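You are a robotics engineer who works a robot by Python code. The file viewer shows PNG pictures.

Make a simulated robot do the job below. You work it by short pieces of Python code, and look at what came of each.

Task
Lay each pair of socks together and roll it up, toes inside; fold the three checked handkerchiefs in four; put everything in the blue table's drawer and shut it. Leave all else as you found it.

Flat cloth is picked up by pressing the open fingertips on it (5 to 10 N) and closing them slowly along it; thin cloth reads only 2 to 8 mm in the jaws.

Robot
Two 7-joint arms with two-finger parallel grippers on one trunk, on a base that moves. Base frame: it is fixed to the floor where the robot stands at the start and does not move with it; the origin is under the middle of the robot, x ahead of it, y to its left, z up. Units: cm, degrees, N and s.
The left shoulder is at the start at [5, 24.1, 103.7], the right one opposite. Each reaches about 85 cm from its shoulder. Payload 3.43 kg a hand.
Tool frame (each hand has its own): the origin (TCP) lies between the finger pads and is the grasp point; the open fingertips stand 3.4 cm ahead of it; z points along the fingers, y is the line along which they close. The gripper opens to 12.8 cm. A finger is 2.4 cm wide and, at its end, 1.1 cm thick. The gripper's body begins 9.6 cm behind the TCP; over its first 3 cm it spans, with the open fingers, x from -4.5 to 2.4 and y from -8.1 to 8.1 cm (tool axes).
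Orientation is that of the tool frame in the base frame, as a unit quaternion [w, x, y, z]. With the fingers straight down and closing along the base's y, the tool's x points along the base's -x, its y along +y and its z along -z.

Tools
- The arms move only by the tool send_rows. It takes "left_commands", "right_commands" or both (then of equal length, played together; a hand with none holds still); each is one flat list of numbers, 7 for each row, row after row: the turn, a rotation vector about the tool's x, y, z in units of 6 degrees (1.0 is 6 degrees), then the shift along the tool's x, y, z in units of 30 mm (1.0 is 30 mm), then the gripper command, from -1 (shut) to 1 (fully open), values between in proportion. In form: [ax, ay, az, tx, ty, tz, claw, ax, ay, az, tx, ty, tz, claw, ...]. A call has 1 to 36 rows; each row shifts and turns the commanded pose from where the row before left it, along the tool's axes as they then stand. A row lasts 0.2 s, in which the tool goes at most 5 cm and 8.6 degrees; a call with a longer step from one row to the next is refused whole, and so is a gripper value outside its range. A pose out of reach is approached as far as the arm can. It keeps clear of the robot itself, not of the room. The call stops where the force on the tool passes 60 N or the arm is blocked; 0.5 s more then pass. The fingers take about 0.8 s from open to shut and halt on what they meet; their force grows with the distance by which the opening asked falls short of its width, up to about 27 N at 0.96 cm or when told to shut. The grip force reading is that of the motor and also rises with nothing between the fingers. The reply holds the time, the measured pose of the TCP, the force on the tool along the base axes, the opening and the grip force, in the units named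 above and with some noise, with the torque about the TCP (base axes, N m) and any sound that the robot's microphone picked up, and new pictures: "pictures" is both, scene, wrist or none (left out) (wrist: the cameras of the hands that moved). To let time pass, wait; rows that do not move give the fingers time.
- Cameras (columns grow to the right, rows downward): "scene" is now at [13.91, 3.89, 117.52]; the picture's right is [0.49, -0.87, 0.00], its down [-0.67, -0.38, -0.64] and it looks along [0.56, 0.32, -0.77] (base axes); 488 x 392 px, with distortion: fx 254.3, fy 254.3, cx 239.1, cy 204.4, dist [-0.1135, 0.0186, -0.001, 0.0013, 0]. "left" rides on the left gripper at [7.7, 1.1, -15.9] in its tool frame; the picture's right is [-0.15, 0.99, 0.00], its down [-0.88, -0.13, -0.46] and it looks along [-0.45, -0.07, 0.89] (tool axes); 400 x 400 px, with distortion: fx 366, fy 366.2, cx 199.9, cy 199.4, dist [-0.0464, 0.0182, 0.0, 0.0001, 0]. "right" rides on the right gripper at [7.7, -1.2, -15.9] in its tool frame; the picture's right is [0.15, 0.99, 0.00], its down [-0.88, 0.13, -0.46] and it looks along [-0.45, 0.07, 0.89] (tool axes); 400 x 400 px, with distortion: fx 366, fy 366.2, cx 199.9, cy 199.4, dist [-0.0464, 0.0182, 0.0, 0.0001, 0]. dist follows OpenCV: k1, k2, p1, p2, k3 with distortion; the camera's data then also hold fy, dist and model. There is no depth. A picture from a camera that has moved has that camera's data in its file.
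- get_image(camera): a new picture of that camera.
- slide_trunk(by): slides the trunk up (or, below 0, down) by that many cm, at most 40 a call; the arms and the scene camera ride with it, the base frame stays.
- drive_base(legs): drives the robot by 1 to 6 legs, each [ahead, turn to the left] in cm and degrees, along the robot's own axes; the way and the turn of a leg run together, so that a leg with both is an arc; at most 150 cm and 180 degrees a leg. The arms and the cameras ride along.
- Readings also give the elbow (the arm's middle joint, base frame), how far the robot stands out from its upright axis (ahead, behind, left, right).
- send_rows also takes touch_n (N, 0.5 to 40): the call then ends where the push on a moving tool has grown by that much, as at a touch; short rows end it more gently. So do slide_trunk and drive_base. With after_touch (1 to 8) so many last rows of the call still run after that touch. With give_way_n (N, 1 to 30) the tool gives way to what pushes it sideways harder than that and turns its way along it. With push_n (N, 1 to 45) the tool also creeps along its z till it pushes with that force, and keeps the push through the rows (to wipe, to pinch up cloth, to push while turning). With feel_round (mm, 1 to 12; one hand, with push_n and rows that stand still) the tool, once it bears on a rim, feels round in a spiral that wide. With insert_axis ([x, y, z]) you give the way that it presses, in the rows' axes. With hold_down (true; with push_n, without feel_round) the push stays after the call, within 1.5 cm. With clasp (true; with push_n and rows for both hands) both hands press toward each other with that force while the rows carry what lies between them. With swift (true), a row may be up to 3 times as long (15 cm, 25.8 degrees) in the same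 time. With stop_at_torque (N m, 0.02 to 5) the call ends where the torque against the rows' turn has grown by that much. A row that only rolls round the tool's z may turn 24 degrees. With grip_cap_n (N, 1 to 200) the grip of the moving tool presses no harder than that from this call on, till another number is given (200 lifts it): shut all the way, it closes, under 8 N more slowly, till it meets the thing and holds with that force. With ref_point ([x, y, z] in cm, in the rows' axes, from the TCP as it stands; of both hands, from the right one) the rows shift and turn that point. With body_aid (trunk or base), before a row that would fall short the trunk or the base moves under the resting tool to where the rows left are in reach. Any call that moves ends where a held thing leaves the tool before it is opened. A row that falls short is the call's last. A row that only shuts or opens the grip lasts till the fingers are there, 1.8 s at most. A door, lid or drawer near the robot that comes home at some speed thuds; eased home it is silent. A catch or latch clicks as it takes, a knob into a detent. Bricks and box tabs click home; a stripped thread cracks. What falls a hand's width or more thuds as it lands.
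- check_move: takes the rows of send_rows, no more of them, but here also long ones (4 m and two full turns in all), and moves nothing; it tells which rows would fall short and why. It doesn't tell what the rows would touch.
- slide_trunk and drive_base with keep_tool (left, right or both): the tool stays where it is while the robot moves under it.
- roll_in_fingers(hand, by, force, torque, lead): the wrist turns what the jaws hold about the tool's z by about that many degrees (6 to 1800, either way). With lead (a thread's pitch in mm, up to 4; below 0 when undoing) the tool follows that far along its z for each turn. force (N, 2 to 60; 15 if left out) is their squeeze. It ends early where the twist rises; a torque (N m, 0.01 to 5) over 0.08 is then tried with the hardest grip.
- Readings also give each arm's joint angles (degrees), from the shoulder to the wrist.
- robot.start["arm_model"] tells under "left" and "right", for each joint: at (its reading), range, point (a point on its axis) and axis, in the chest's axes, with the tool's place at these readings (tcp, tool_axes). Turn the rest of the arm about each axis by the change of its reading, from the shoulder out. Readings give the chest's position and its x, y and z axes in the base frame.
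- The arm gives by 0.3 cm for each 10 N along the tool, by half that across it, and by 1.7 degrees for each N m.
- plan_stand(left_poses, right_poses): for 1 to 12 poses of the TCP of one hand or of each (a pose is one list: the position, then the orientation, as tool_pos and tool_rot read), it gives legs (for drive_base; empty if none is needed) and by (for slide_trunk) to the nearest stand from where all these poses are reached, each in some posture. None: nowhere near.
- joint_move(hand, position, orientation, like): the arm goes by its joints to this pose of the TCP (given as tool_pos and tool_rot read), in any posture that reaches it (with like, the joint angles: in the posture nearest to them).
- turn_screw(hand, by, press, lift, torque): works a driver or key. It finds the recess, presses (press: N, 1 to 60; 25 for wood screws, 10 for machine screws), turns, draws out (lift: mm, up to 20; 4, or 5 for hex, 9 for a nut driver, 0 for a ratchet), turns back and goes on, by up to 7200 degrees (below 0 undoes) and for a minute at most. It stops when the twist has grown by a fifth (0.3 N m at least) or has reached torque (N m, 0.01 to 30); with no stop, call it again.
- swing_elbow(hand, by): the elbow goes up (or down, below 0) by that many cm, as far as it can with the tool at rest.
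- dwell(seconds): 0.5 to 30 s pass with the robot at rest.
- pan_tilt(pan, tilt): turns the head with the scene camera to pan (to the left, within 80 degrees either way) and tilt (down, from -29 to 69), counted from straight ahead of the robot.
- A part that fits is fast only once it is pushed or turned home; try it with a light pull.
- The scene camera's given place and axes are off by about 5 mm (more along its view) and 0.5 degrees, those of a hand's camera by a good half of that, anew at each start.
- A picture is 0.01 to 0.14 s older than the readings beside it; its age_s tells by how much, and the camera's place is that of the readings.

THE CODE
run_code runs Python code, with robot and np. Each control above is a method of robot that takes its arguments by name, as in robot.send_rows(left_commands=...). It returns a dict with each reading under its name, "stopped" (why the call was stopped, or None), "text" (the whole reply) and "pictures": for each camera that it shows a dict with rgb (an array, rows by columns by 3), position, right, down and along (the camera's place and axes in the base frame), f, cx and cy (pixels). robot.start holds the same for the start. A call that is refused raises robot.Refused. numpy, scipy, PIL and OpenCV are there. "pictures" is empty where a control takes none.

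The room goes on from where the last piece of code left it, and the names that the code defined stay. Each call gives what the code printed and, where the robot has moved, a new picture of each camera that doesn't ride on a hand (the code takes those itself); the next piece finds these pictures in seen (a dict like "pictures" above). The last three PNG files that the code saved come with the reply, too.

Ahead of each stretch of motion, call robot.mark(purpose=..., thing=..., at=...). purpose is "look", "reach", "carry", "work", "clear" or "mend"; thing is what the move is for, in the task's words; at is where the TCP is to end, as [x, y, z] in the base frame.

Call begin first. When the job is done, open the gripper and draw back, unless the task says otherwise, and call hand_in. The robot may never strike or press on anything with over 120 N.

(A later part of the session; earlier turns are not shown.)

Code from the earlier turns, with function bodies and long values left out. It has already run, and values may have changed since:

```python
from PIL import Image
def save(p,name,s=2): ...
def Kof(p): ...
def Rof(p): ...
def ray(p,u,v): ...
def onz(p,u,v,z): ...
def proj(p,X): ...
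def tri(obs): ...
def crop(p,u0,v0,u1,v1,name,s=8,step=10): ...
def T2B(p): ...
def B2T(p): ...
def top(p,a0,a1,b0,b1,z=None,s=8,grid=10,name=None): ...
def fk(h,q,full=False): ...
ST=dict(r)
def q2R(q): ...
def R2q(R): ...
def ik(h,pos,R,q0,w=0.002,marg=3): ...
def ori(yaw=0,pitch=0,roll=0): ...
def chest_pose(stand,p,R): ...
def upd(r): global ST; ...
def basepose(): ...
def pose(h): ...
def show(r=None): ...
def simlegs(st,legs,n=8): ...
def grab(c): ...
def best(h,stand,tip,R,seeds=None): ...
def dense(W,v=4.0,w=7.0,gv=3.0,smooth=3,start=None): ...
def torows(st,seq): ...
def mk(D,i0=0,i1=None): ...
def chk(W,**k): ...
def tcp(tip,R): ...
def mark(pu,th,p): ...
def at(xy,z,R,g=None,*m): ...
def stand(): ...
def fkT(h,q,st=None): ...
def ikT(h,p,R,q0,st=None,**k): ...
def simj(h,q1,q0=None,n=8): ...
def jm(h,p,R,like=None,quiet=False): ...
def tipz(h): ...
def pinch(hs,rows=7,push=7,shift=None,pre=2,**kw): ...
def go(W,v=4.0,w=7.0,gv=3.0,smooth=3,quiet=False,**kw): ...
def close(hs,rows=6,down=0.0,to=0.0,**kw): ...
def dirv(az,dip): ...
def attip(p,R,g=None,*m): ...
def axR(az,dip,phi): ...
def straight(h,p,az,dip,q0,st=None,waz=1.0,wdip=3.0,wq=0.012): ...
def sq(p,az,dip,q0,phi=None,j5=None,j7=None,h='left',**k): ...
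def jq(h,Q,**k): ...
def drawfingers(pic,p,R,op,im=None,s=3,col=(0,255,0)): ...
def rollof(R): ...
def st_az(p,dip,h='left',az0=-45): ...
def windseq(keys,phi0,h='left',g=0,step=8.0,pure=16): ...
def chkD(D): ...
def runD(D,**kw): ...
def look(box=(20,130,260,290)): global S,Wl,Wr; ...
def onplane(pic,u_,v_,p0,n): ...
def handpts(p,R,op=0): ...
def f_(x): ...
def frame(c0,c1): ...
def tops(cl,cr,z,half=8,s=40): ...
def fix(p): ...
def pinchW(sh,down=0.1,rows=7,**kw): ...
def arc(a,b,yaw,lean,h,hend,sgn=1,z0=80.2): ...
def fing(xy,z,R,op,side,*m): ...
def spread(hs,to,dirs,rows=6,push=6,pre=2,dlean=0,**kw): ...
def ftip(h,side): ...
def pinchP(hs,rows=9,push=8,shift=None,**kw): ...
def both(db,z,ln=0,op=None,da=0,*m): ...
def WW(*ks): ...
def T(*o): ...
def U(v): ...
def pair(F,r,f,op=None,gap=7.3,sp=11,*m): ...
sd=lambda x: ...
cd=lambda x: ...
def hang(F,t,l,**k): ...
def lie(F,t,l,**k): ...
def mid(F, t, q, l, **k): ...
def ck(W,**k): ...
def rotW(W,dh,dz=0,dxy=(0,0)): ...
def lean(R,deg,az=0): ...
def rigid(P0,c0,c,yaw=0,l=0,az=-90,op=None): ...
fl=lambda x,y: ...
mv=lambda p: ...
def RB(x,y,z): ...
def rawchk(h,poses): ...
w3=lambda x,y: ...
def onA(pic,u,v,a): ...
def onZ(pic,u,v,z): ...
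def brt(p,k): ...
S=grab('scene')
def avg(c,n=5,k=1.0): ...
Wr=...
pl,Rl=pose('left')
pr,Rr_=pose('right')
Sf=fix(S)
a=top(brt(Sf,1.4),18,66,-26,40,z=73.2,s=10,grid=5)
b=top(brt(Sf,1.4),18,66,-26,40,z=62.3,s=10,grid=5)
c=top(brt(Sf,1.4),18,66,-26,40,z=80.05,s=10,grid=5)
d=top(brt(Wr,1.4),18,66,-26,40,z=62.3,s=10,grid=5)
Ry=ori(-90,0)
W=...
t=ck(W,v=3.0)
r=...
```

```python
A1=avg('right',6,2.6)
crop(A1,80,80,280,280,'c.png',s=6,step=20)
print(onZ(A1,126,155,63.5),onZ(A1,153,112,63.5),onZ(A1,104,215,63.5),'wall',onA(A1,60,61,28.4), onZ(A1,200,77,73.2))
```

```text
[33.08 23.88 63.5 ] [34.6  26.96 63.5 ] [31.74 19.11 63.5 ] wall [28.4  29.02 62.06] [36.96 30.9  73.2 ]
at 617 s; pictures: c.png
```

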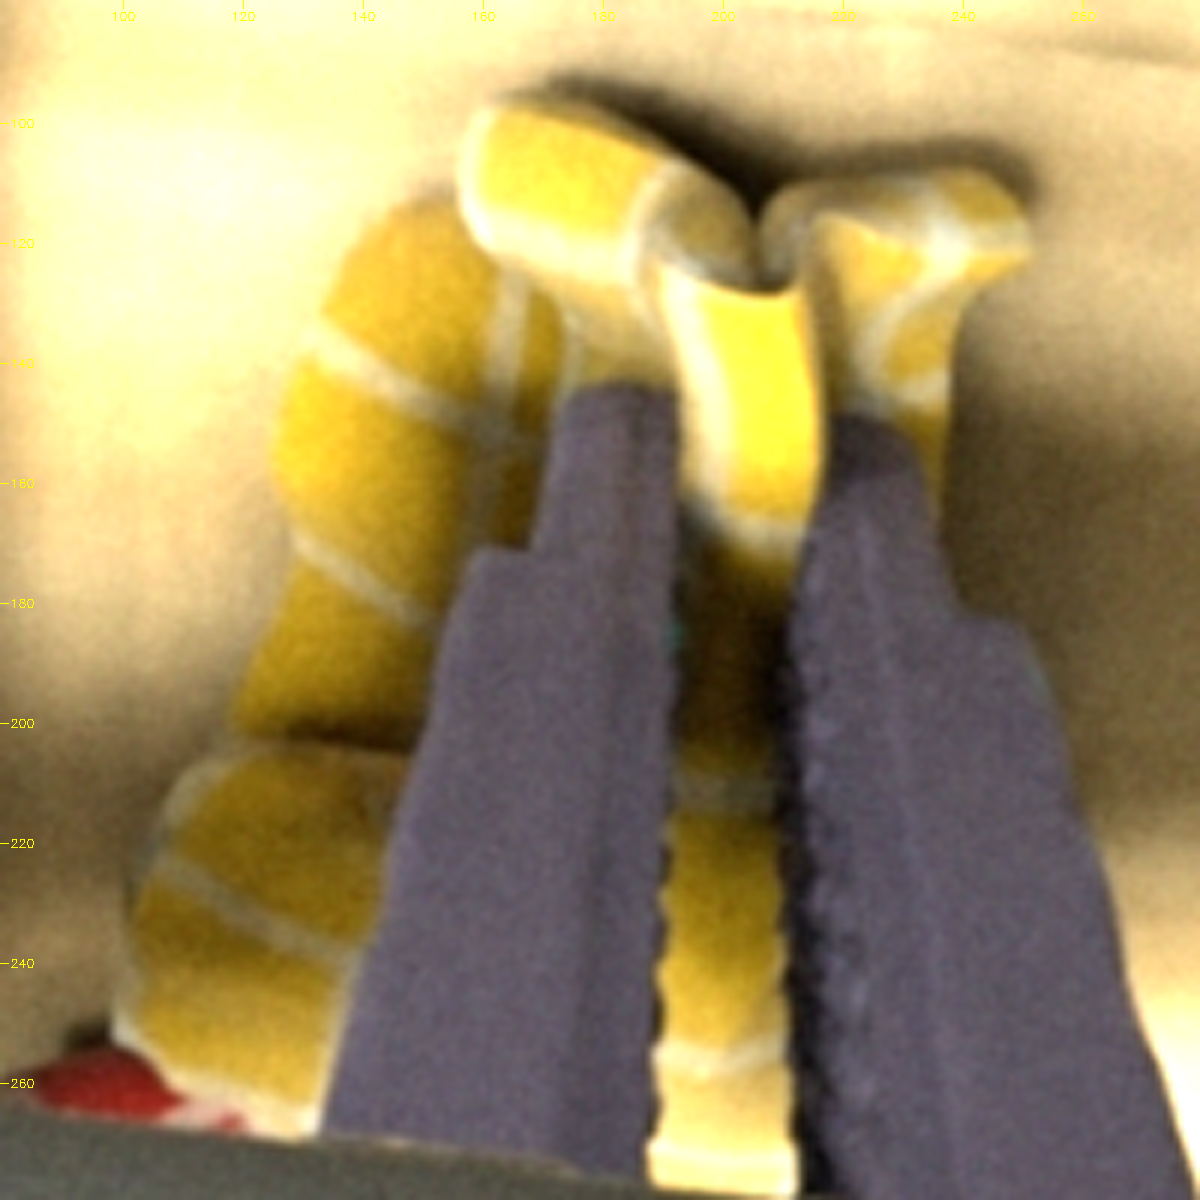

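```python
W={'right':[attip([38.9,27.0,63.8],Ry,0),attip([39.1,27.2,62.9],Ry,0)]}
r=go(W,v=1.0,quiet=True)
r=go({'right':[attip([39.1,27.2,62.0],Ry,0)]},v=0.5,smooth=1,touch_n=5,quiet=True); print(tipz('right'))
look(None); crop(brt(Wr,2.2),40,40,360,290,'c.png',s=4,step=20)
```

```text
t 620.3 stopped stopped in row 3 (right hand): the force on the tool changed by as much as was asked; the commanded pose now lies on the row's line, as far along as the tool got base [ 29.6   60.98 -60.8 ] zc 118.61
  left [85.89 41.75 93.86] z [ 0.01 -0.   -1.  ] y [ 0.95 -0.31  0.01] open 3.04 gf 2.4 F [ 1.12  0.96 -0.6 ] q [85.4, 70.3, -86.5, 100.2, 87.9, -89.5, -17.4]
  right [39.14 27.19 66.2 ] z [-0. -0. -1.] y [ 1.  0. -0.] open 1.04 gf 26.7 F [0.65 1.14 3.8 ] q [47.3, 25.5, -92.4, 95.3, -131.6, 74.9, -74.4]
  > right joints allow a turn about the tool's z of: [280.0, -120.0]
  > stopped in row 3 (right hand): the force on the tool changed by as much as was asked; the commanded pose now lies on the row's line, as far along as the tool got
62.797766873963596
at 620 s; pictures: scene, w.png, c.png
```

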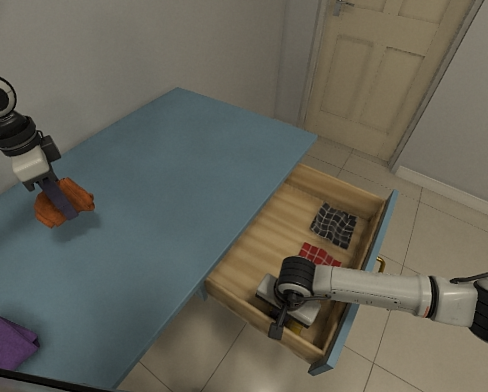

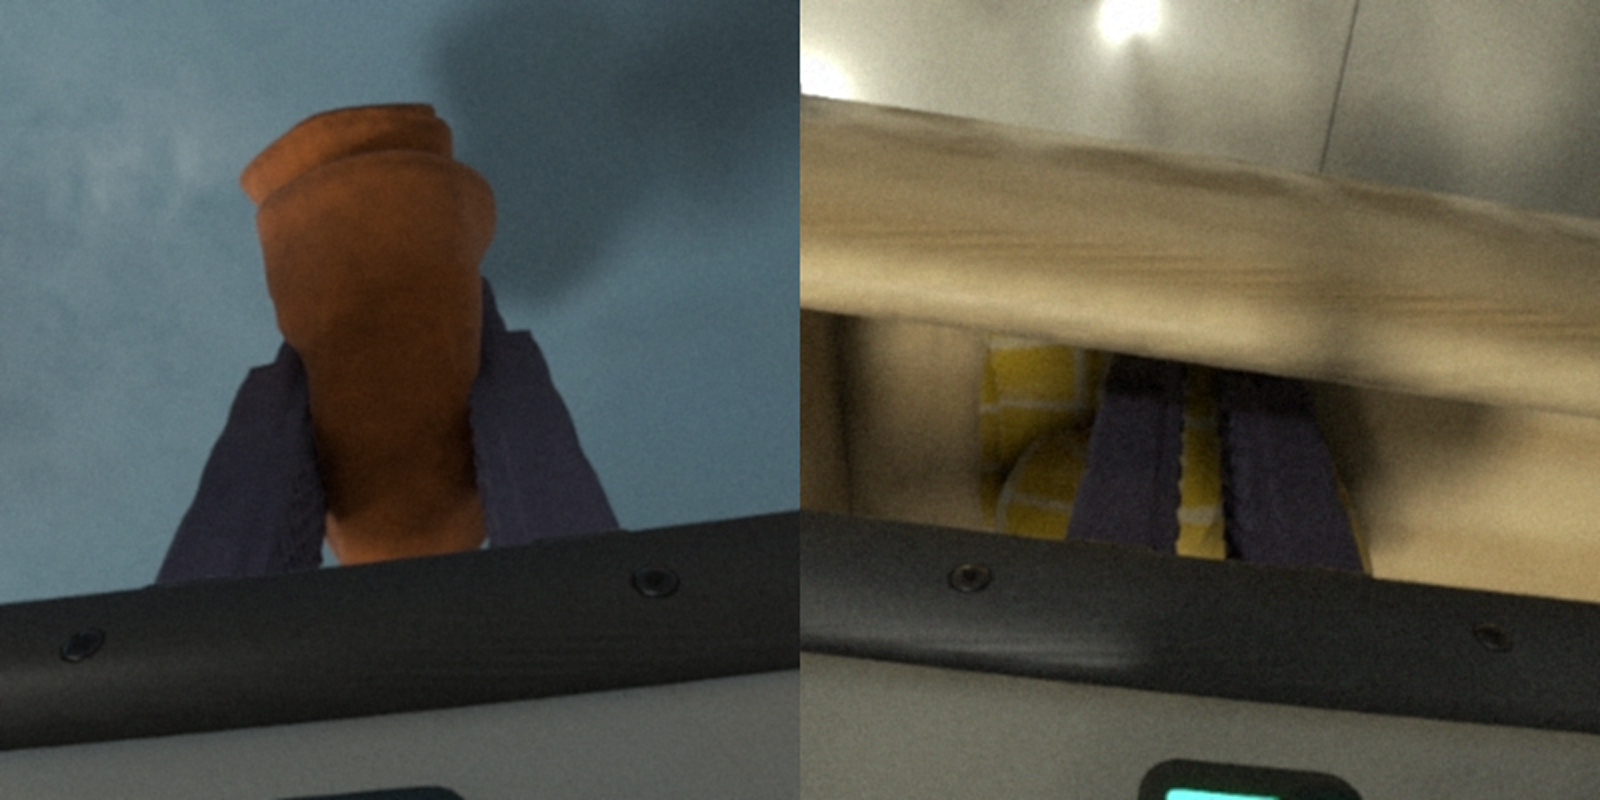

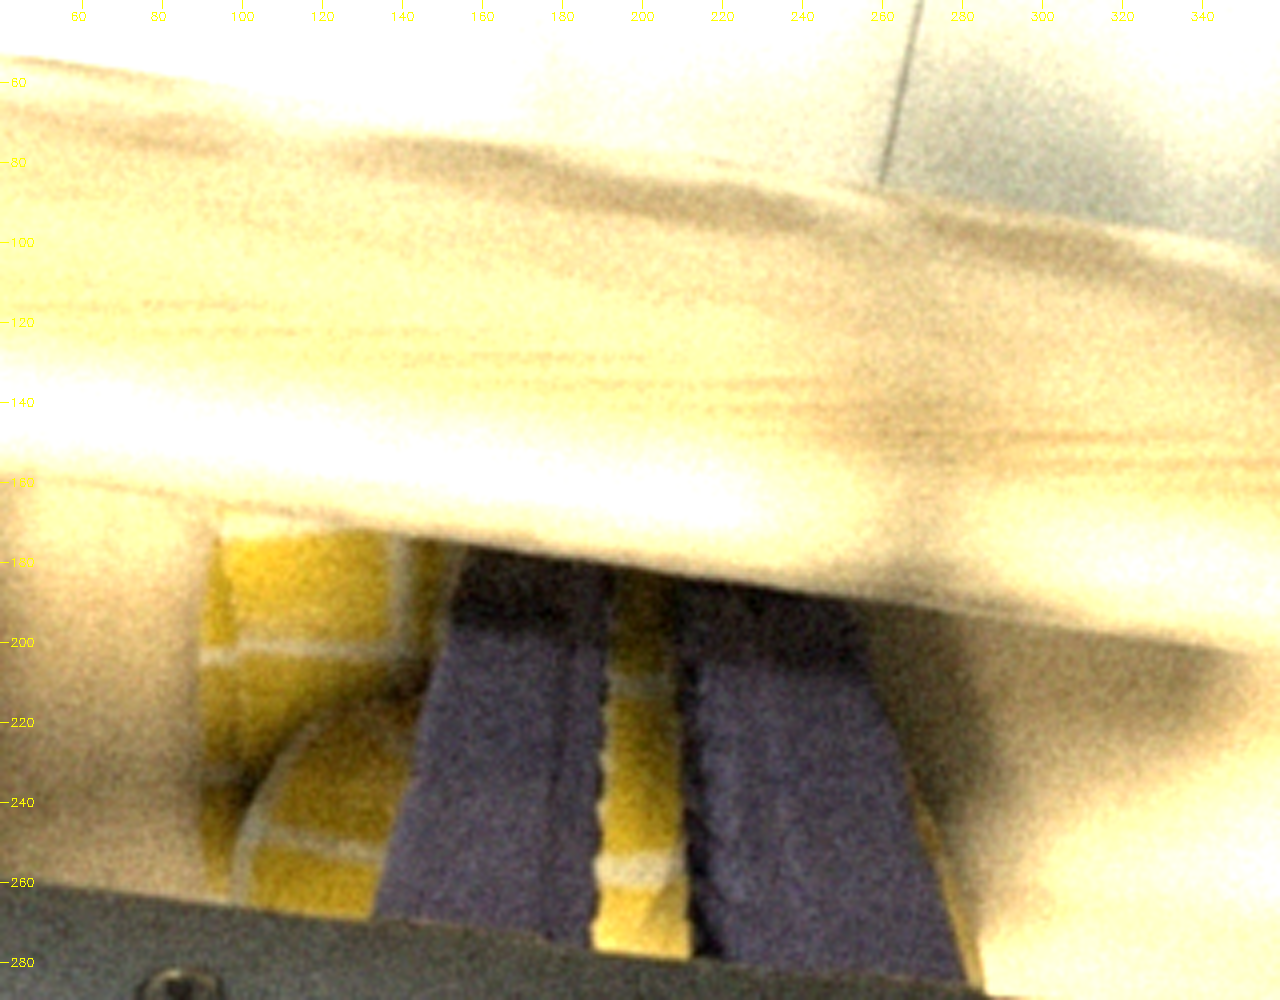

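```python
mark('work','yellow handkerchief',[39.1,26.5,65.7])
r=spread(['right'],8.0,{'right':np.array([0,-0.24])},rows=8,push=8,pre=3)
print(ftip('right',1),ftip('right',-1))
Wr=grab('right'); crop(brt(Wr,1.8),20,120,380,290,'c.png',s=3,step=20)
p,R=pose('right')
W={'right':[(p+[0,0,2],R,8.0,1.5),attip([38,23.5,75],ori(-92,0),8.0)]}
mark('clear','yellow handkerchief',W['right'][-1][0])
r=go(W,v=3)
Y1=avg('right',5,1.7)
save(Y1['rgb'],'r.png',2)
top(Y1,26,50,8,35,z=62.5,s=36,grid=2,name='t.png')
```

```text
t 622.8 stopped None base [ 29.6   60.98 -60.8 ] zc 118.62
  left [85.9  41.76 93.86] z [ 0.01 -0.   -1.  ] y [ 0.95 -0.31  0.01] open 3.04 gf 2.9 F [ 1.34  0.98 -0.2 ] q [85.4, 70.3, -86.5, 100.2, 87.9, -89.5, -17.4]
  right [39.18 26.52 65.66] z [ 0. -0. -1.] y [1. 0. 0.] open 7.92 gf 0.1 F [0.63 2.76 6.8 ] q [47.3, 25.5, -92.4, 93.6, -131.3, 73.6, -75.7]
  > right joints allow a turn about the tool's z of: [280.0, -120.0]
right torque [-0.13  0.17  0.11]
[43.54 26.52 62.26] [34.82 26.51 62.26]
t 624.9 stopped None base [ 29.6   60.98 -60.8 ] zc 118.62
  left [85.9  41.73 93.86] z [ 0.01 -0.   -1.  ] y [ 0.95 -0.31  0.01] open 3.04 gf 2.3 F [ 1.07  0.55 -0.5 ] q [85.4, 70.4, -86.5, 100.2, 87.9, -89.5, -17.4]
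  right [37.9  23.38 78.23] z [ 0. -0. -1.] y [ 1.   -0.03  0.  ] open 7.97 gf 0.1 F [ 0.4   0.49 -1.7 ] q [58.0, 34.0, -85.0, 109.9, -119.3, 86.5, -73.4]
  > right joints allow a turn about the tool's z of: [270.0, -100.0]
at 625 s; pictures: scene, c.png, r.png, t.png
```

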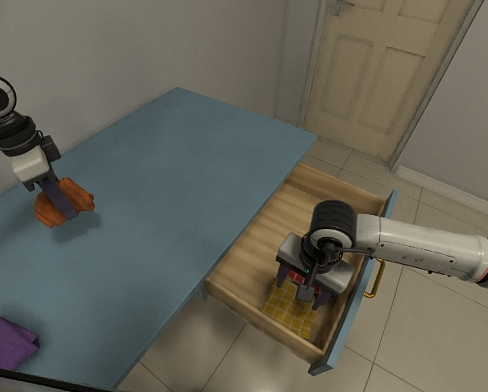

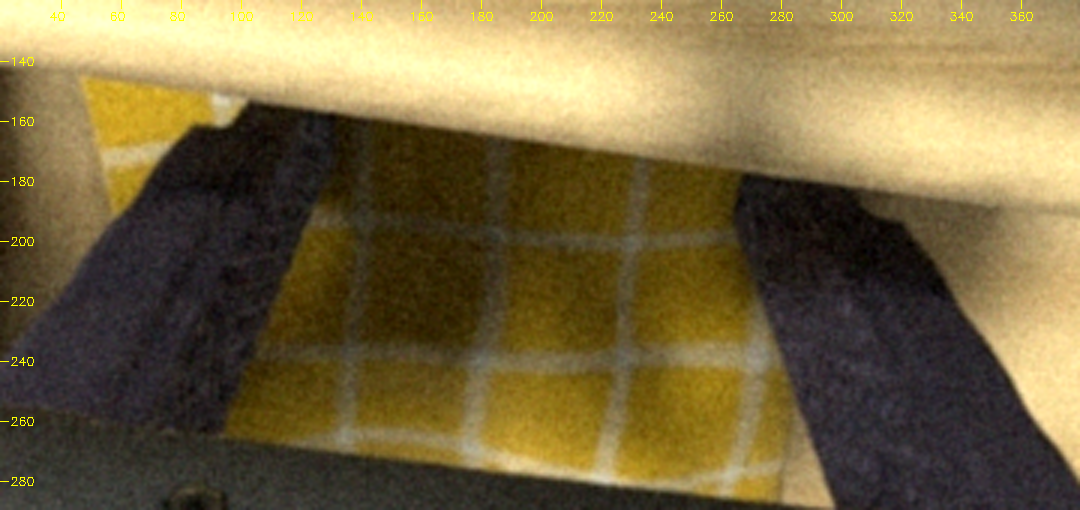

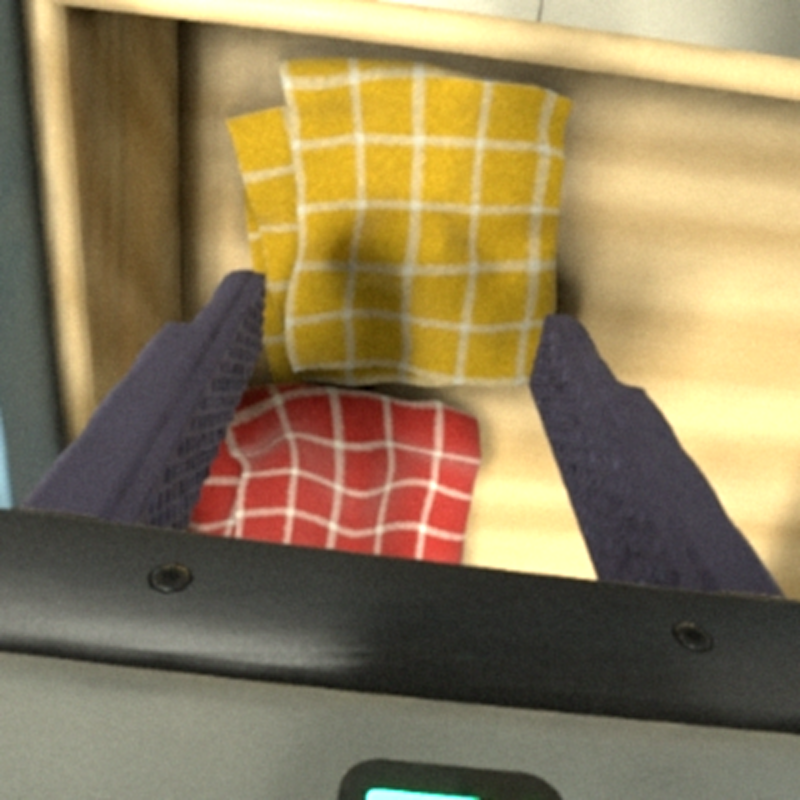

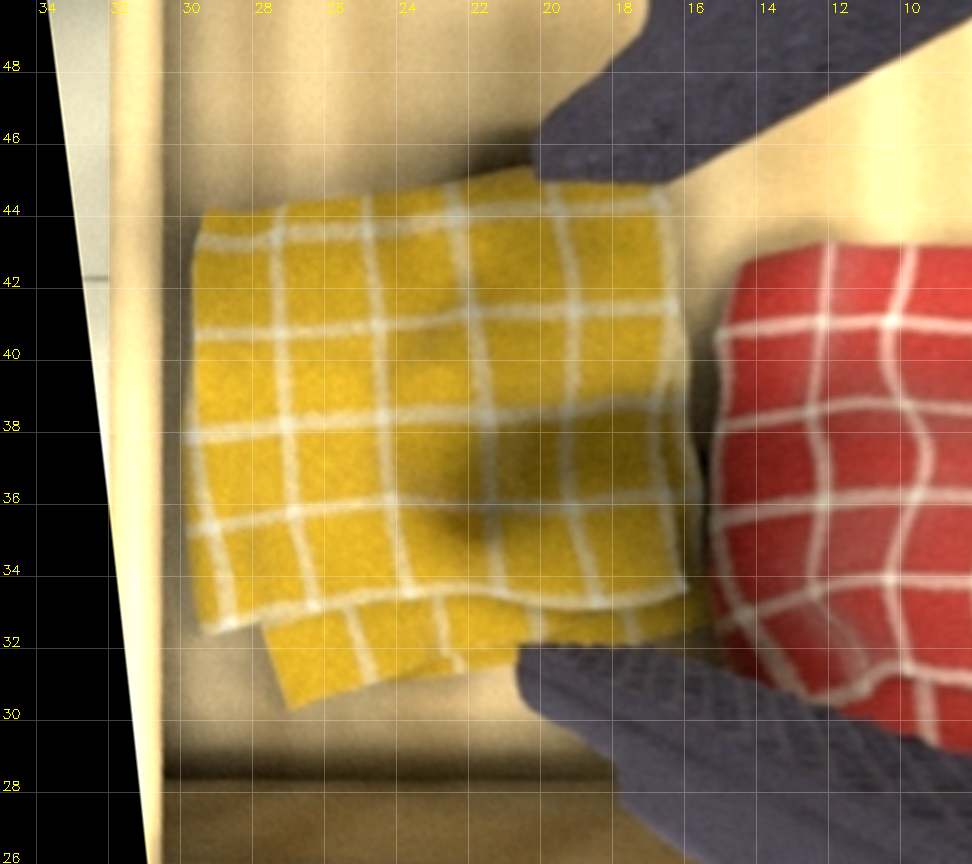

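```python
RC=lean(ori(-90,0),45,0)
Wr_=[attip([35,20,83],lean(ori(-90,0),8,0),5),attip([27,12,85],lean(ori(-90,0),22,0),2),attip([21,7,82],lean(ori(-90,0),38,0),0)]
print(ck({'right':Wr_}))
print(ck({'right':Wr_+[attip([20,6.3,76],RC,0),attip([24.5,6.3,74.3],RC,0),attip([56.3,6.3,74.3],RC,0)]}))
for b_,rl in ((13,0),(14,0),(13,-5),(13,-8),(13,-12),(12,-12)):
    Rd=ori(0,10,rl)
    Wl_=[attip([72,33,89],ori(-72,5,0),3),attip([55,20,87],ori(-25,8,rl/2),3),attip([47.5,b_+1,83],Rd,3),attip([47.5,b_,69],Rd,3),attip([51.2,b_,65.5],Rd,3),attip([51.2,b_,62.5],Rd,3)]
    print(b_,rl,ck({'left':Wl_}))
```

```text
10: every row is in reach
21: every row is in reach
13 0 24: left hand would fall short: row 15, 16, 17, 18, 19, 20, 21, 22, 23, 24 (row 15: the arm would meet the other arm; short by 1.0 cm and 2.0 degrees
14 0 24: left hand would fall short: row 15, 16, 17, 18, 19, 20, 21, 22, 23, 24 (row 15: the arm would meet the other arm; short by 1.0 cm and 3.0 degrees
13 -5 23: left hand would fall short: row 15, 16, 17, 18, 19, 20, 21, 22, 23 (row 15: the arm would meet the other arm; short by 2.9 cm and 7.0 degrees
13 -8 23: left hand would fall short: row 15, 16, 17, 18, 19, 20, 21, 22, 23 (row 15: the arm would meet the other arm; short by 2.7 cm and 6.0 degrees
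13 -12 23: left hand would fall short: row 15, 16, 17, 18, 19, 20, 21, 22, 23 (row 15: the arm would meet the other arm; short by 2.6 cm and 6.0 degrees
12 -12 23: left hand would fall short: row 15, 16, 17, 18, 19, 20, 21, 22, 23 (row 15: the arm would meet the other arm; short by 2.7 cm and 6.0 degrees
at 625 s; pictures: scene
```

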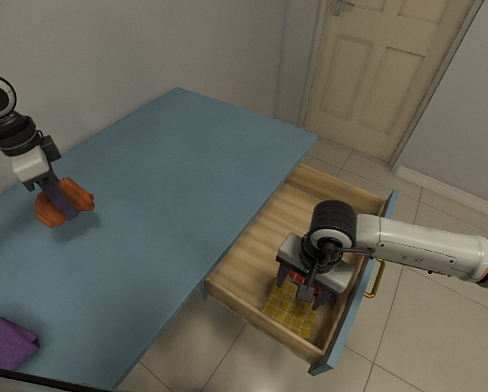

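```python
for b_,rl in ((13,0),(14,0),(13,-5),(13,-8),(13,-12),(12,-12)):
    Rd=ori(0,10,rl)
    Wl_=[attip([76,36,89.5],ori(-82,4,0),3),attip([65,28,88],ori(-53,6,rl/3),3),attip([55,20,87],ori(-25,8,rl/2),3),attip([47.5,b_+1,83],Rd,3),attip([47.5,b_,69],Rd,3),attip([51.2,b_,65.5],Rd,3),attip([51.2,b_,62.5],Rd,3)]
    print(b_,rl,ck({'left':Wl_,'right':Wr_+[None]*4}))
    q,e1,e2=ikT('left',Wl_[-1][0],Rd,[57,3,-94,53,58,-57,125]); print('   ',q.round(),round(e1,1),fkT('left',q)[2][[3,5]].round(0).tolist())
```

```text
13 0 24: left hand would fall short: row 20, 21, 22, 23, 24 (row 20: the arm would meet the robot's body; short by 3.8 cm and 0.0 degrees
    [ 56. -20. -90.  22.  56. -65. 112.] 1.2 [[54.0, 42.0, 103.0], [47.0, 15.0, 90.0]]
14 0 24: left hand would fall short: row 20, 21, 22, 23, 24 (row 20: the arm would meet the robot's body; short by 1.2 cm and 0.0 degrees
    [ 56. -20. -90.  22.  55. -67. 112.] 0.8 [[54.0, 42.0, 103.0], [47.0, 16.0, 89.0]]
13 -5 23: left hand would fall short: row 21, 22, 23 (row 21: the arm would meet the robot's body; short by 3.7 cm and 0.0 degrees
    [ 55. -20. -90.  22.  53. -63. 114.] 0.2 [[54.0, 42.0, 102.0], [47.0, 16.0, 89.0]]
13 -8 23: left hand would fall short: row 22, 23 (row 22: the arm would meet the robot's body; short by 0.7 cm and 0.0 degrees
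    [ 57. -16. -97.  30.  56. -62. 120.] 0.0 [[56.0, 42.0, 102.0], [47.0, 17.0, 89.0]]
13 -12 23: every row is in reach
    [ 57. -11. -99.  41.  52. -60. 127.] 0.0 [[59.0, 43.0, 102.0], [47.0, 19.0, 89.0]]
12 -12 23: every row is in reach
    [ 57. -14. -99.  35.  53. -59. 124.] 0.0 [[57.0, 42.0, 102.0], [47.0, 18.0, 89.0]]
at 625 s; pictures: scene
```

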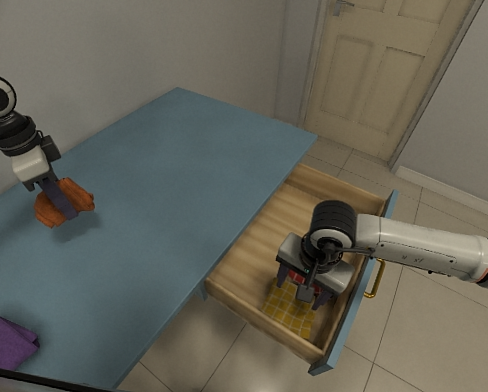

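```python
b_,rl=13,-12; Rd=ori(0,10,rl)
Wl_=[attip([76,36,89.5],ori(-82,4,0),3),attip([65,28,88],ori(-53,6,rl/3),3),attip([55,20,87.5],ori(-25,8,rl/2),3),attip([47.3,b_+1,83.5],Rd,3),attip([47.3,b_,70],Rd,3,4.5),attip([51,b_,65.5],Rd,3,2.5)]
hp=handpts(*attip([51.2,b_,63],Rd)[:2],11); print(hp[:8].round(1))
W={'left':Wl_,'right':Wr_+[None]*3}
t=ck(W,v=3.6); print(t)
if 'every' in t:
    mark('carry','roll of orange socks',attip([51.2,b_,63.1],Rd)[0])
    r=go(W,v=3.6); look(None)
    crop(brt(S,1.4),190,170,370,350,'c.png',s=6,step=20)
```

```text
[[51.1  8.5 77.5]
 [51.6 22.9 74.4]
 [46.4  8.5 76.6]
 [46.9 22.9 73.6]
 [53.3 12.8 76.9]
 [52.2 14.1 83.1]
 [53.5 18.6 75.7]
 [52.4 20.  81.9]]
25: every row is in reach
t 630.3 stopped None base [ 29.6   60.98 -60.8 ] zc 118.54
  left [50.46 13.75 68.74] z [ 0.17 -0.21 -0.96] y [ 0.04  0.98 -0.2 ] open 3.04 gf 1.6 F [1.31 0.89 0.1 ] q [60.5, -8.4, -99.2, 48.6, 53.4, -64.7, 129.5]
  right [18.98  6.96 84.69] z [ 0.61  0.01 -0.79] y [ 0.79 -0.    0.61] open 0.0 gf 18.5 F [0.1  0.82 0.7 ] q [44.9, 85.2, -70.3, 101.7, -61.6, 43.6, -155.6]
  > left joints allow a turn about the tool's z of: [300.0, -60.0]
  > right joints allow a turn about the tool's z of: [330.0, -10.0]
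at 631 s; pictures: scene, w.png, c.png
```

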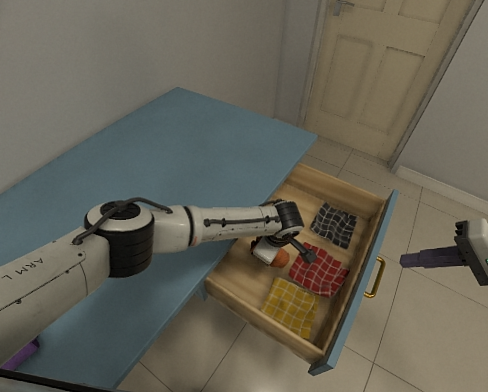

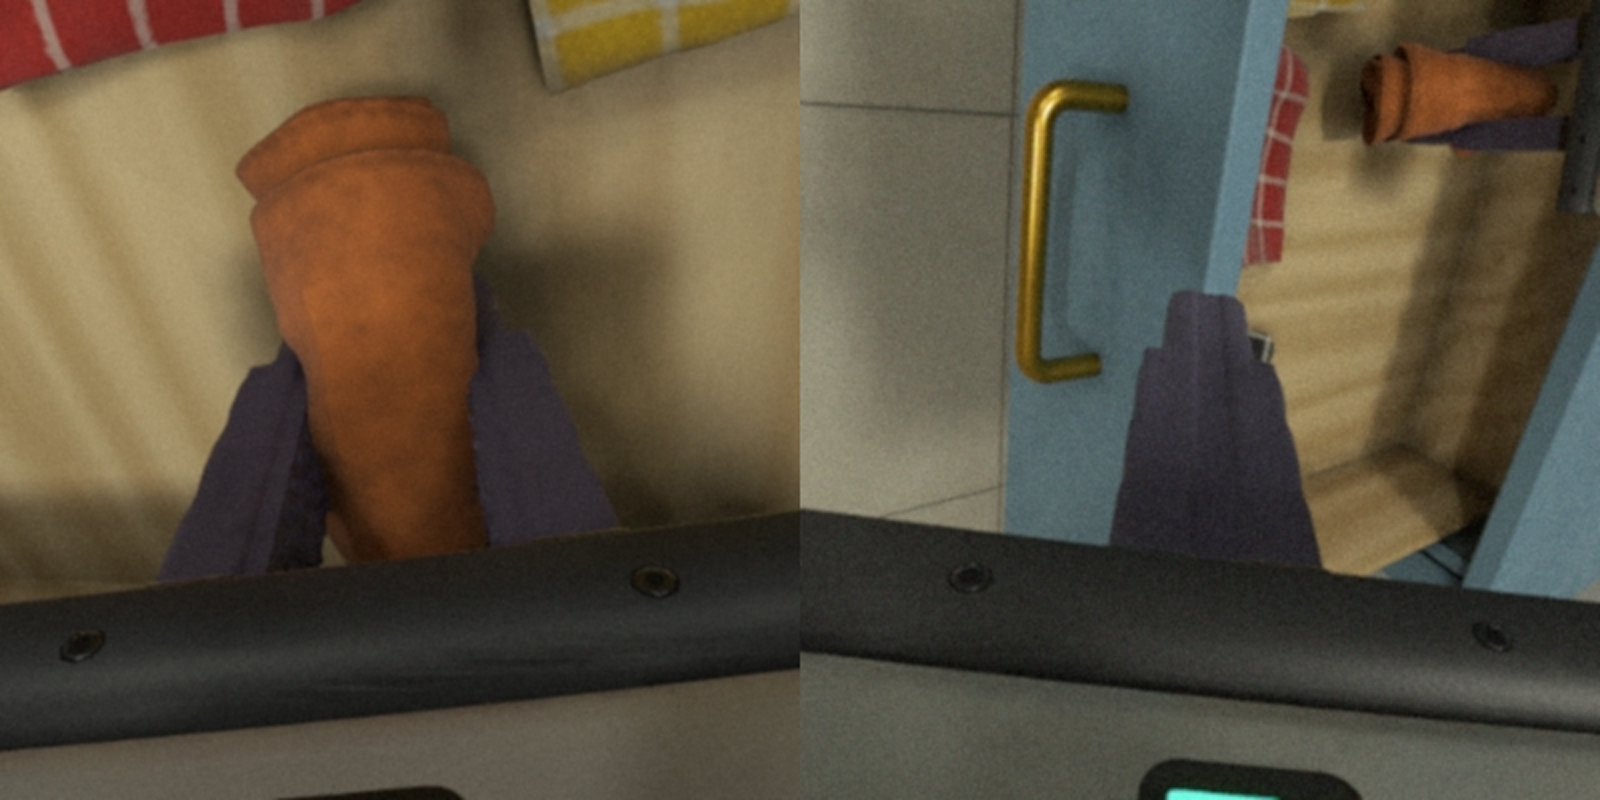

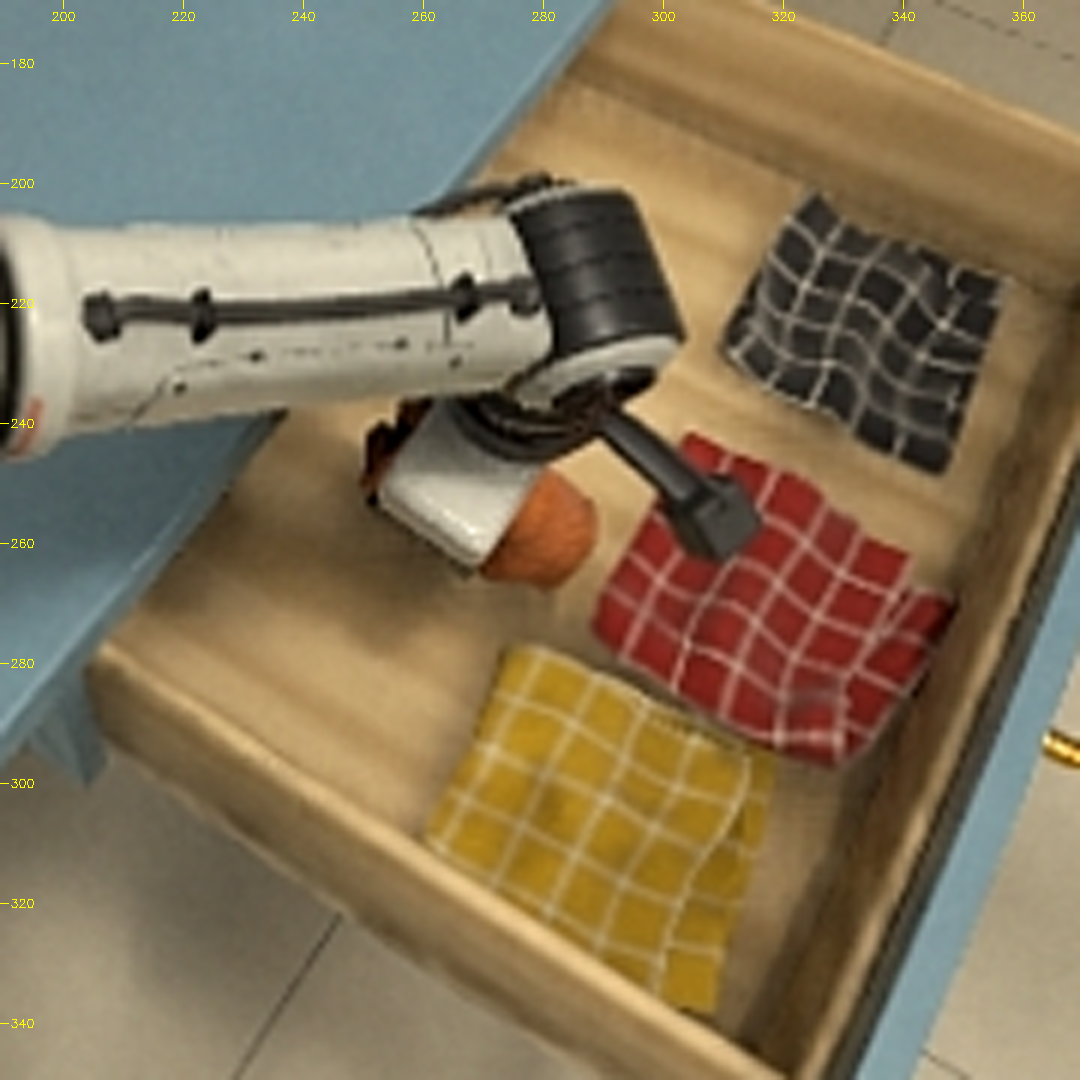

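```python
A2=avg('right',5,2.0); crop(A2,260,0,400,100,'c0.png',s=8,step=20)
W={'left':[attip([51.4,12.8,63.7],Rd,3,2),attip([51.4,12.8,63.1],Rd,3,1.5),attip([51.4,12.6,63.3],Rd,6,4),attip([51.4,12.3,63.8],Rd,10.5,4)]}
t=ck(W,v=1.5); print(t)
if 'every' in t:
    r=go(W,v=1.5); look(None)
    A2=avg('right',5,2.0); crop(A2,260,0,400,120,'c.png',s=8,step=20)
```

```text
14: every row is in reach
t 634.4 stopped None base [ 29.6   60.98 -60.8 ] zc 118.54
  left [50.87 12.98 67.07] z [ 0.17 -0.21 -0.96] y [ 0.04  0.98 -0.21] open 10.47 gf 0.1 F [ 0.36  0.93 -0.2 ] q [58.5, -11.1, -98.5, 41.1, 53.1, -61.2, 125.8]
  right [19.    6.96 84.69] z [ 0.61  0.01 -0.79] y [ 0.79 -0.    0.61] open 0.0 gf 18.3 F [0.01 0.85 0.8 ] q [44.9, 85.2, -70.3, 101.7, -61.6, 43.6, -155.6]
  > left joints allow a turn about the tool's z of: [300.0, -50.0]
at 638 s; pictures: scene, c0.png, w.png, c.png
```

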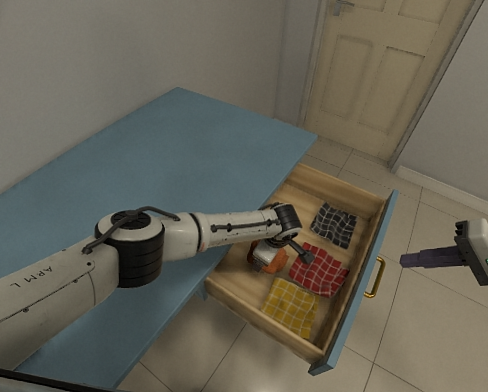

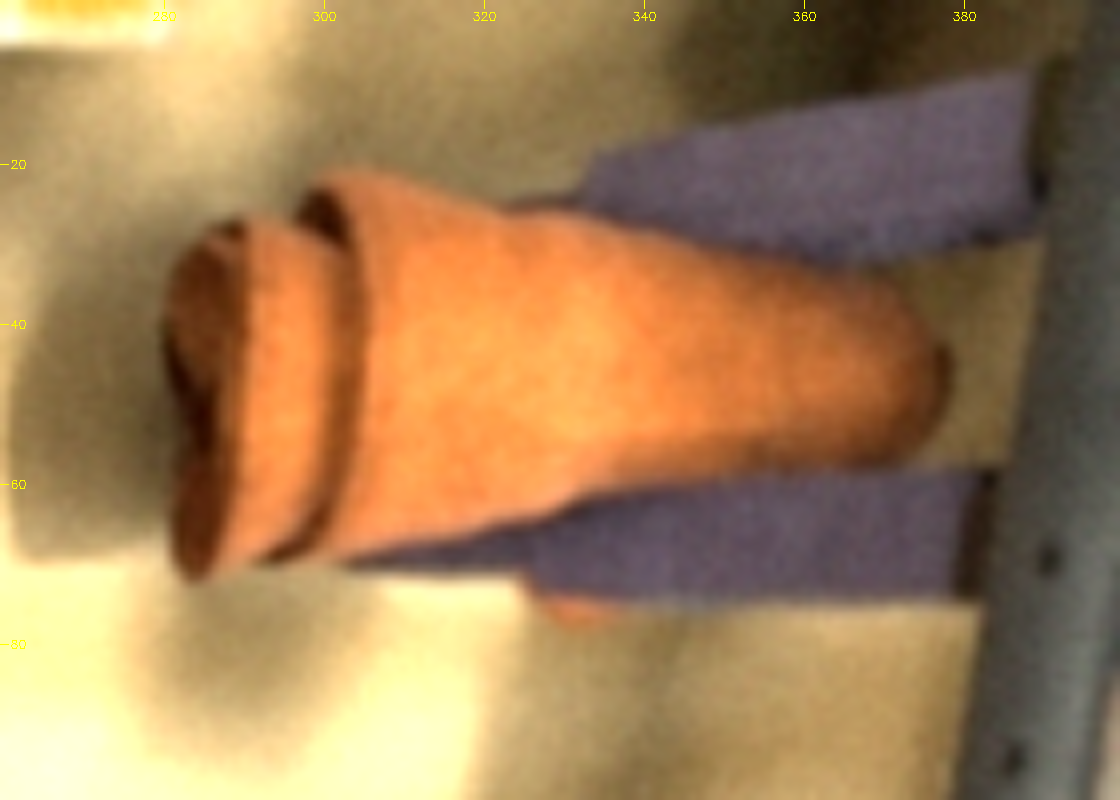

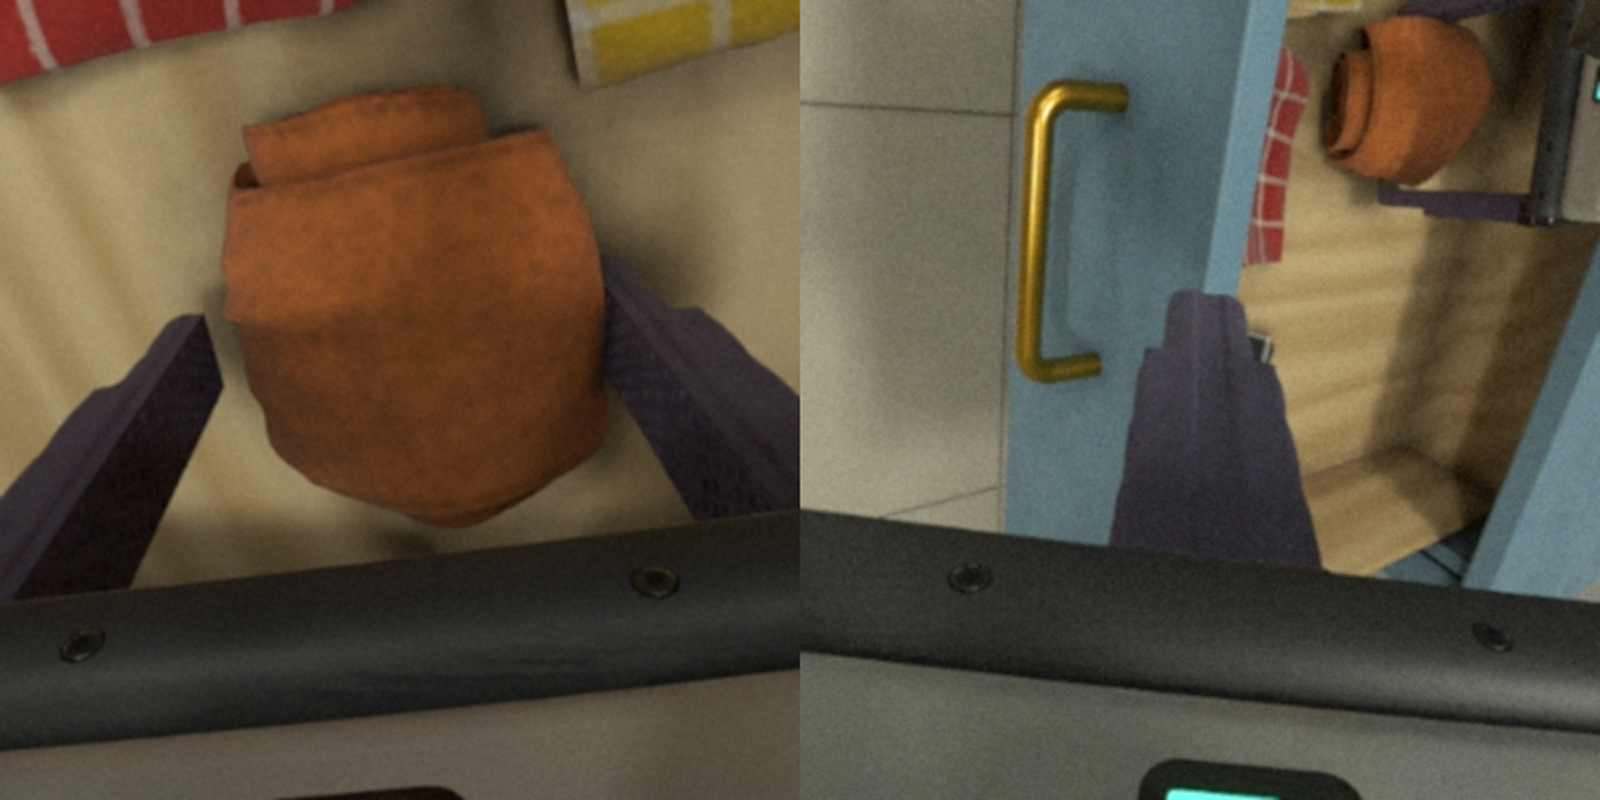

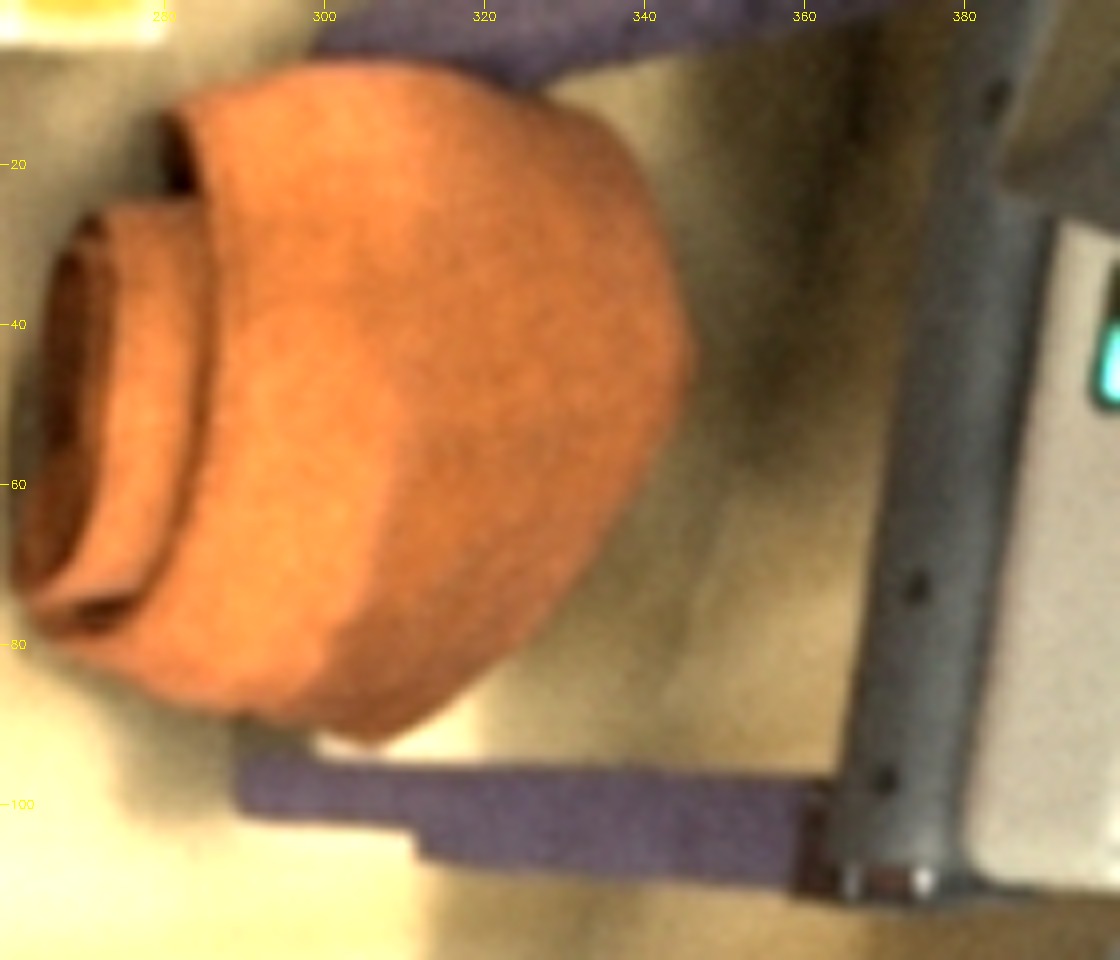

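```python
p,R=pose('left')
Rp_=ori(-78,0)
W={'left':[(p+[0,0.5,0.4],R,12,2),(p+[0,0.5,0.4]-R[:,2]*6,R,12,2.5),attip([48.5,17,83],ori(-5,8,-8),12),attip([54,28,88.5],ori(-18,5,-3),12),attip([67,50,89.5],ori(-48,0),12.5),attip([77.5,68.5,88.5],Rp_,12.8)]}
t=ck(W); print(t)
print(ck({'left':W['left']+[attip([78,69.5,80.4],Rp_)]}))
if 'every' in t:
    mark('reach','roll of purple socks',[78,69.5,83.8])
    r=go(W); look(None)
    P0=avg('left',4,2.0); top(P0,66,92,57,83,z=82,s=30,grid=2,name='t.png')
    S0=avg('scene',4,1.4); crop(S0,190,170,370,350,'c.png',s=6,step=20)
```

```text
25: left hand would fall short: row 20, 21, 22, 23, 24, 25 (row 20: joint 4 at its end (1 is at the shoulder); short by 4.0 cm and 5.0 degrees
27: left hand would fall short: row 20, 21, 22, 23, 24, 25 (row 20: joint 4 at its end (1 is at the shoulder); short by 4.1 cm and 6.0 degrees
at 638 s; pictures: scene
```

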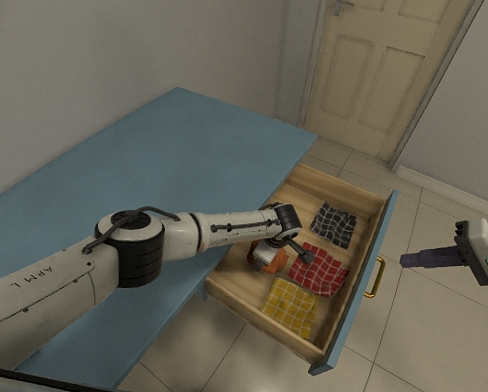

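```python
W={'left':[(p+[0,0.5,0.4],R,12,2),(p+[0,0.5,0.4]-R[:,2]*6,R,12,2.5),attip([48.5,17,83],ori(-5,8,-8),12),attip([55,26,88],ori(-18,5,-3),12),attip([72,44,89],ori(-45,0),12.5),attip([78.5,58,88.5],ori(-65,0),12.8),attip([78.8,69,87.5],Rp_,12.8)]}
t=ck(W); print(t)
t2=ck({'left':W['left']+[attip([78,69.5,80.4],Rp_)]}); print(t2)
if 'every' in t:
    mark('reach','roll of purple socks',[78,69.5,83.8])
    r=go(W); look(None)
    P0=avg('left',4,2.0); top(P0,66,92,57,83,z=82,s=30,grid=2,name='t.png')
    S0=avg('scene',4,1.4); crop(S0,190,170,370,350,'c.png',s=6,step=20)
```

```text
26: every row is in reach
28: every row is in reach
t 643.5 stopped None base [ 29.6   60.97 -60.8 ] zc 118.89
  left [78.54 69.13 90.85] z [ 0. -0. -1.] y [0.98 0.21 0.  ] open 12.67 gf 0.1 F [1.22 0.39 0.3 ] q [76.1, 127.5, -93.6, 137.8, 84.7, -73.8, -6.4]
  right [18.99  6.97 84.65] z [ 0.61  0.01 -0.79] y [ 0.79 -0.    0.61] open 0.0 gf 18.7 F [-0.71  0.38 -0.5 ] q [44.7, 84.9, -70.5, 101.4, -61.5, 43.2, -156.0]
  > left joints allow a turn about the tool's z of: [160.0, -180.0]
at 643 s; pictures: scene, w.png, t.png, c.png
```

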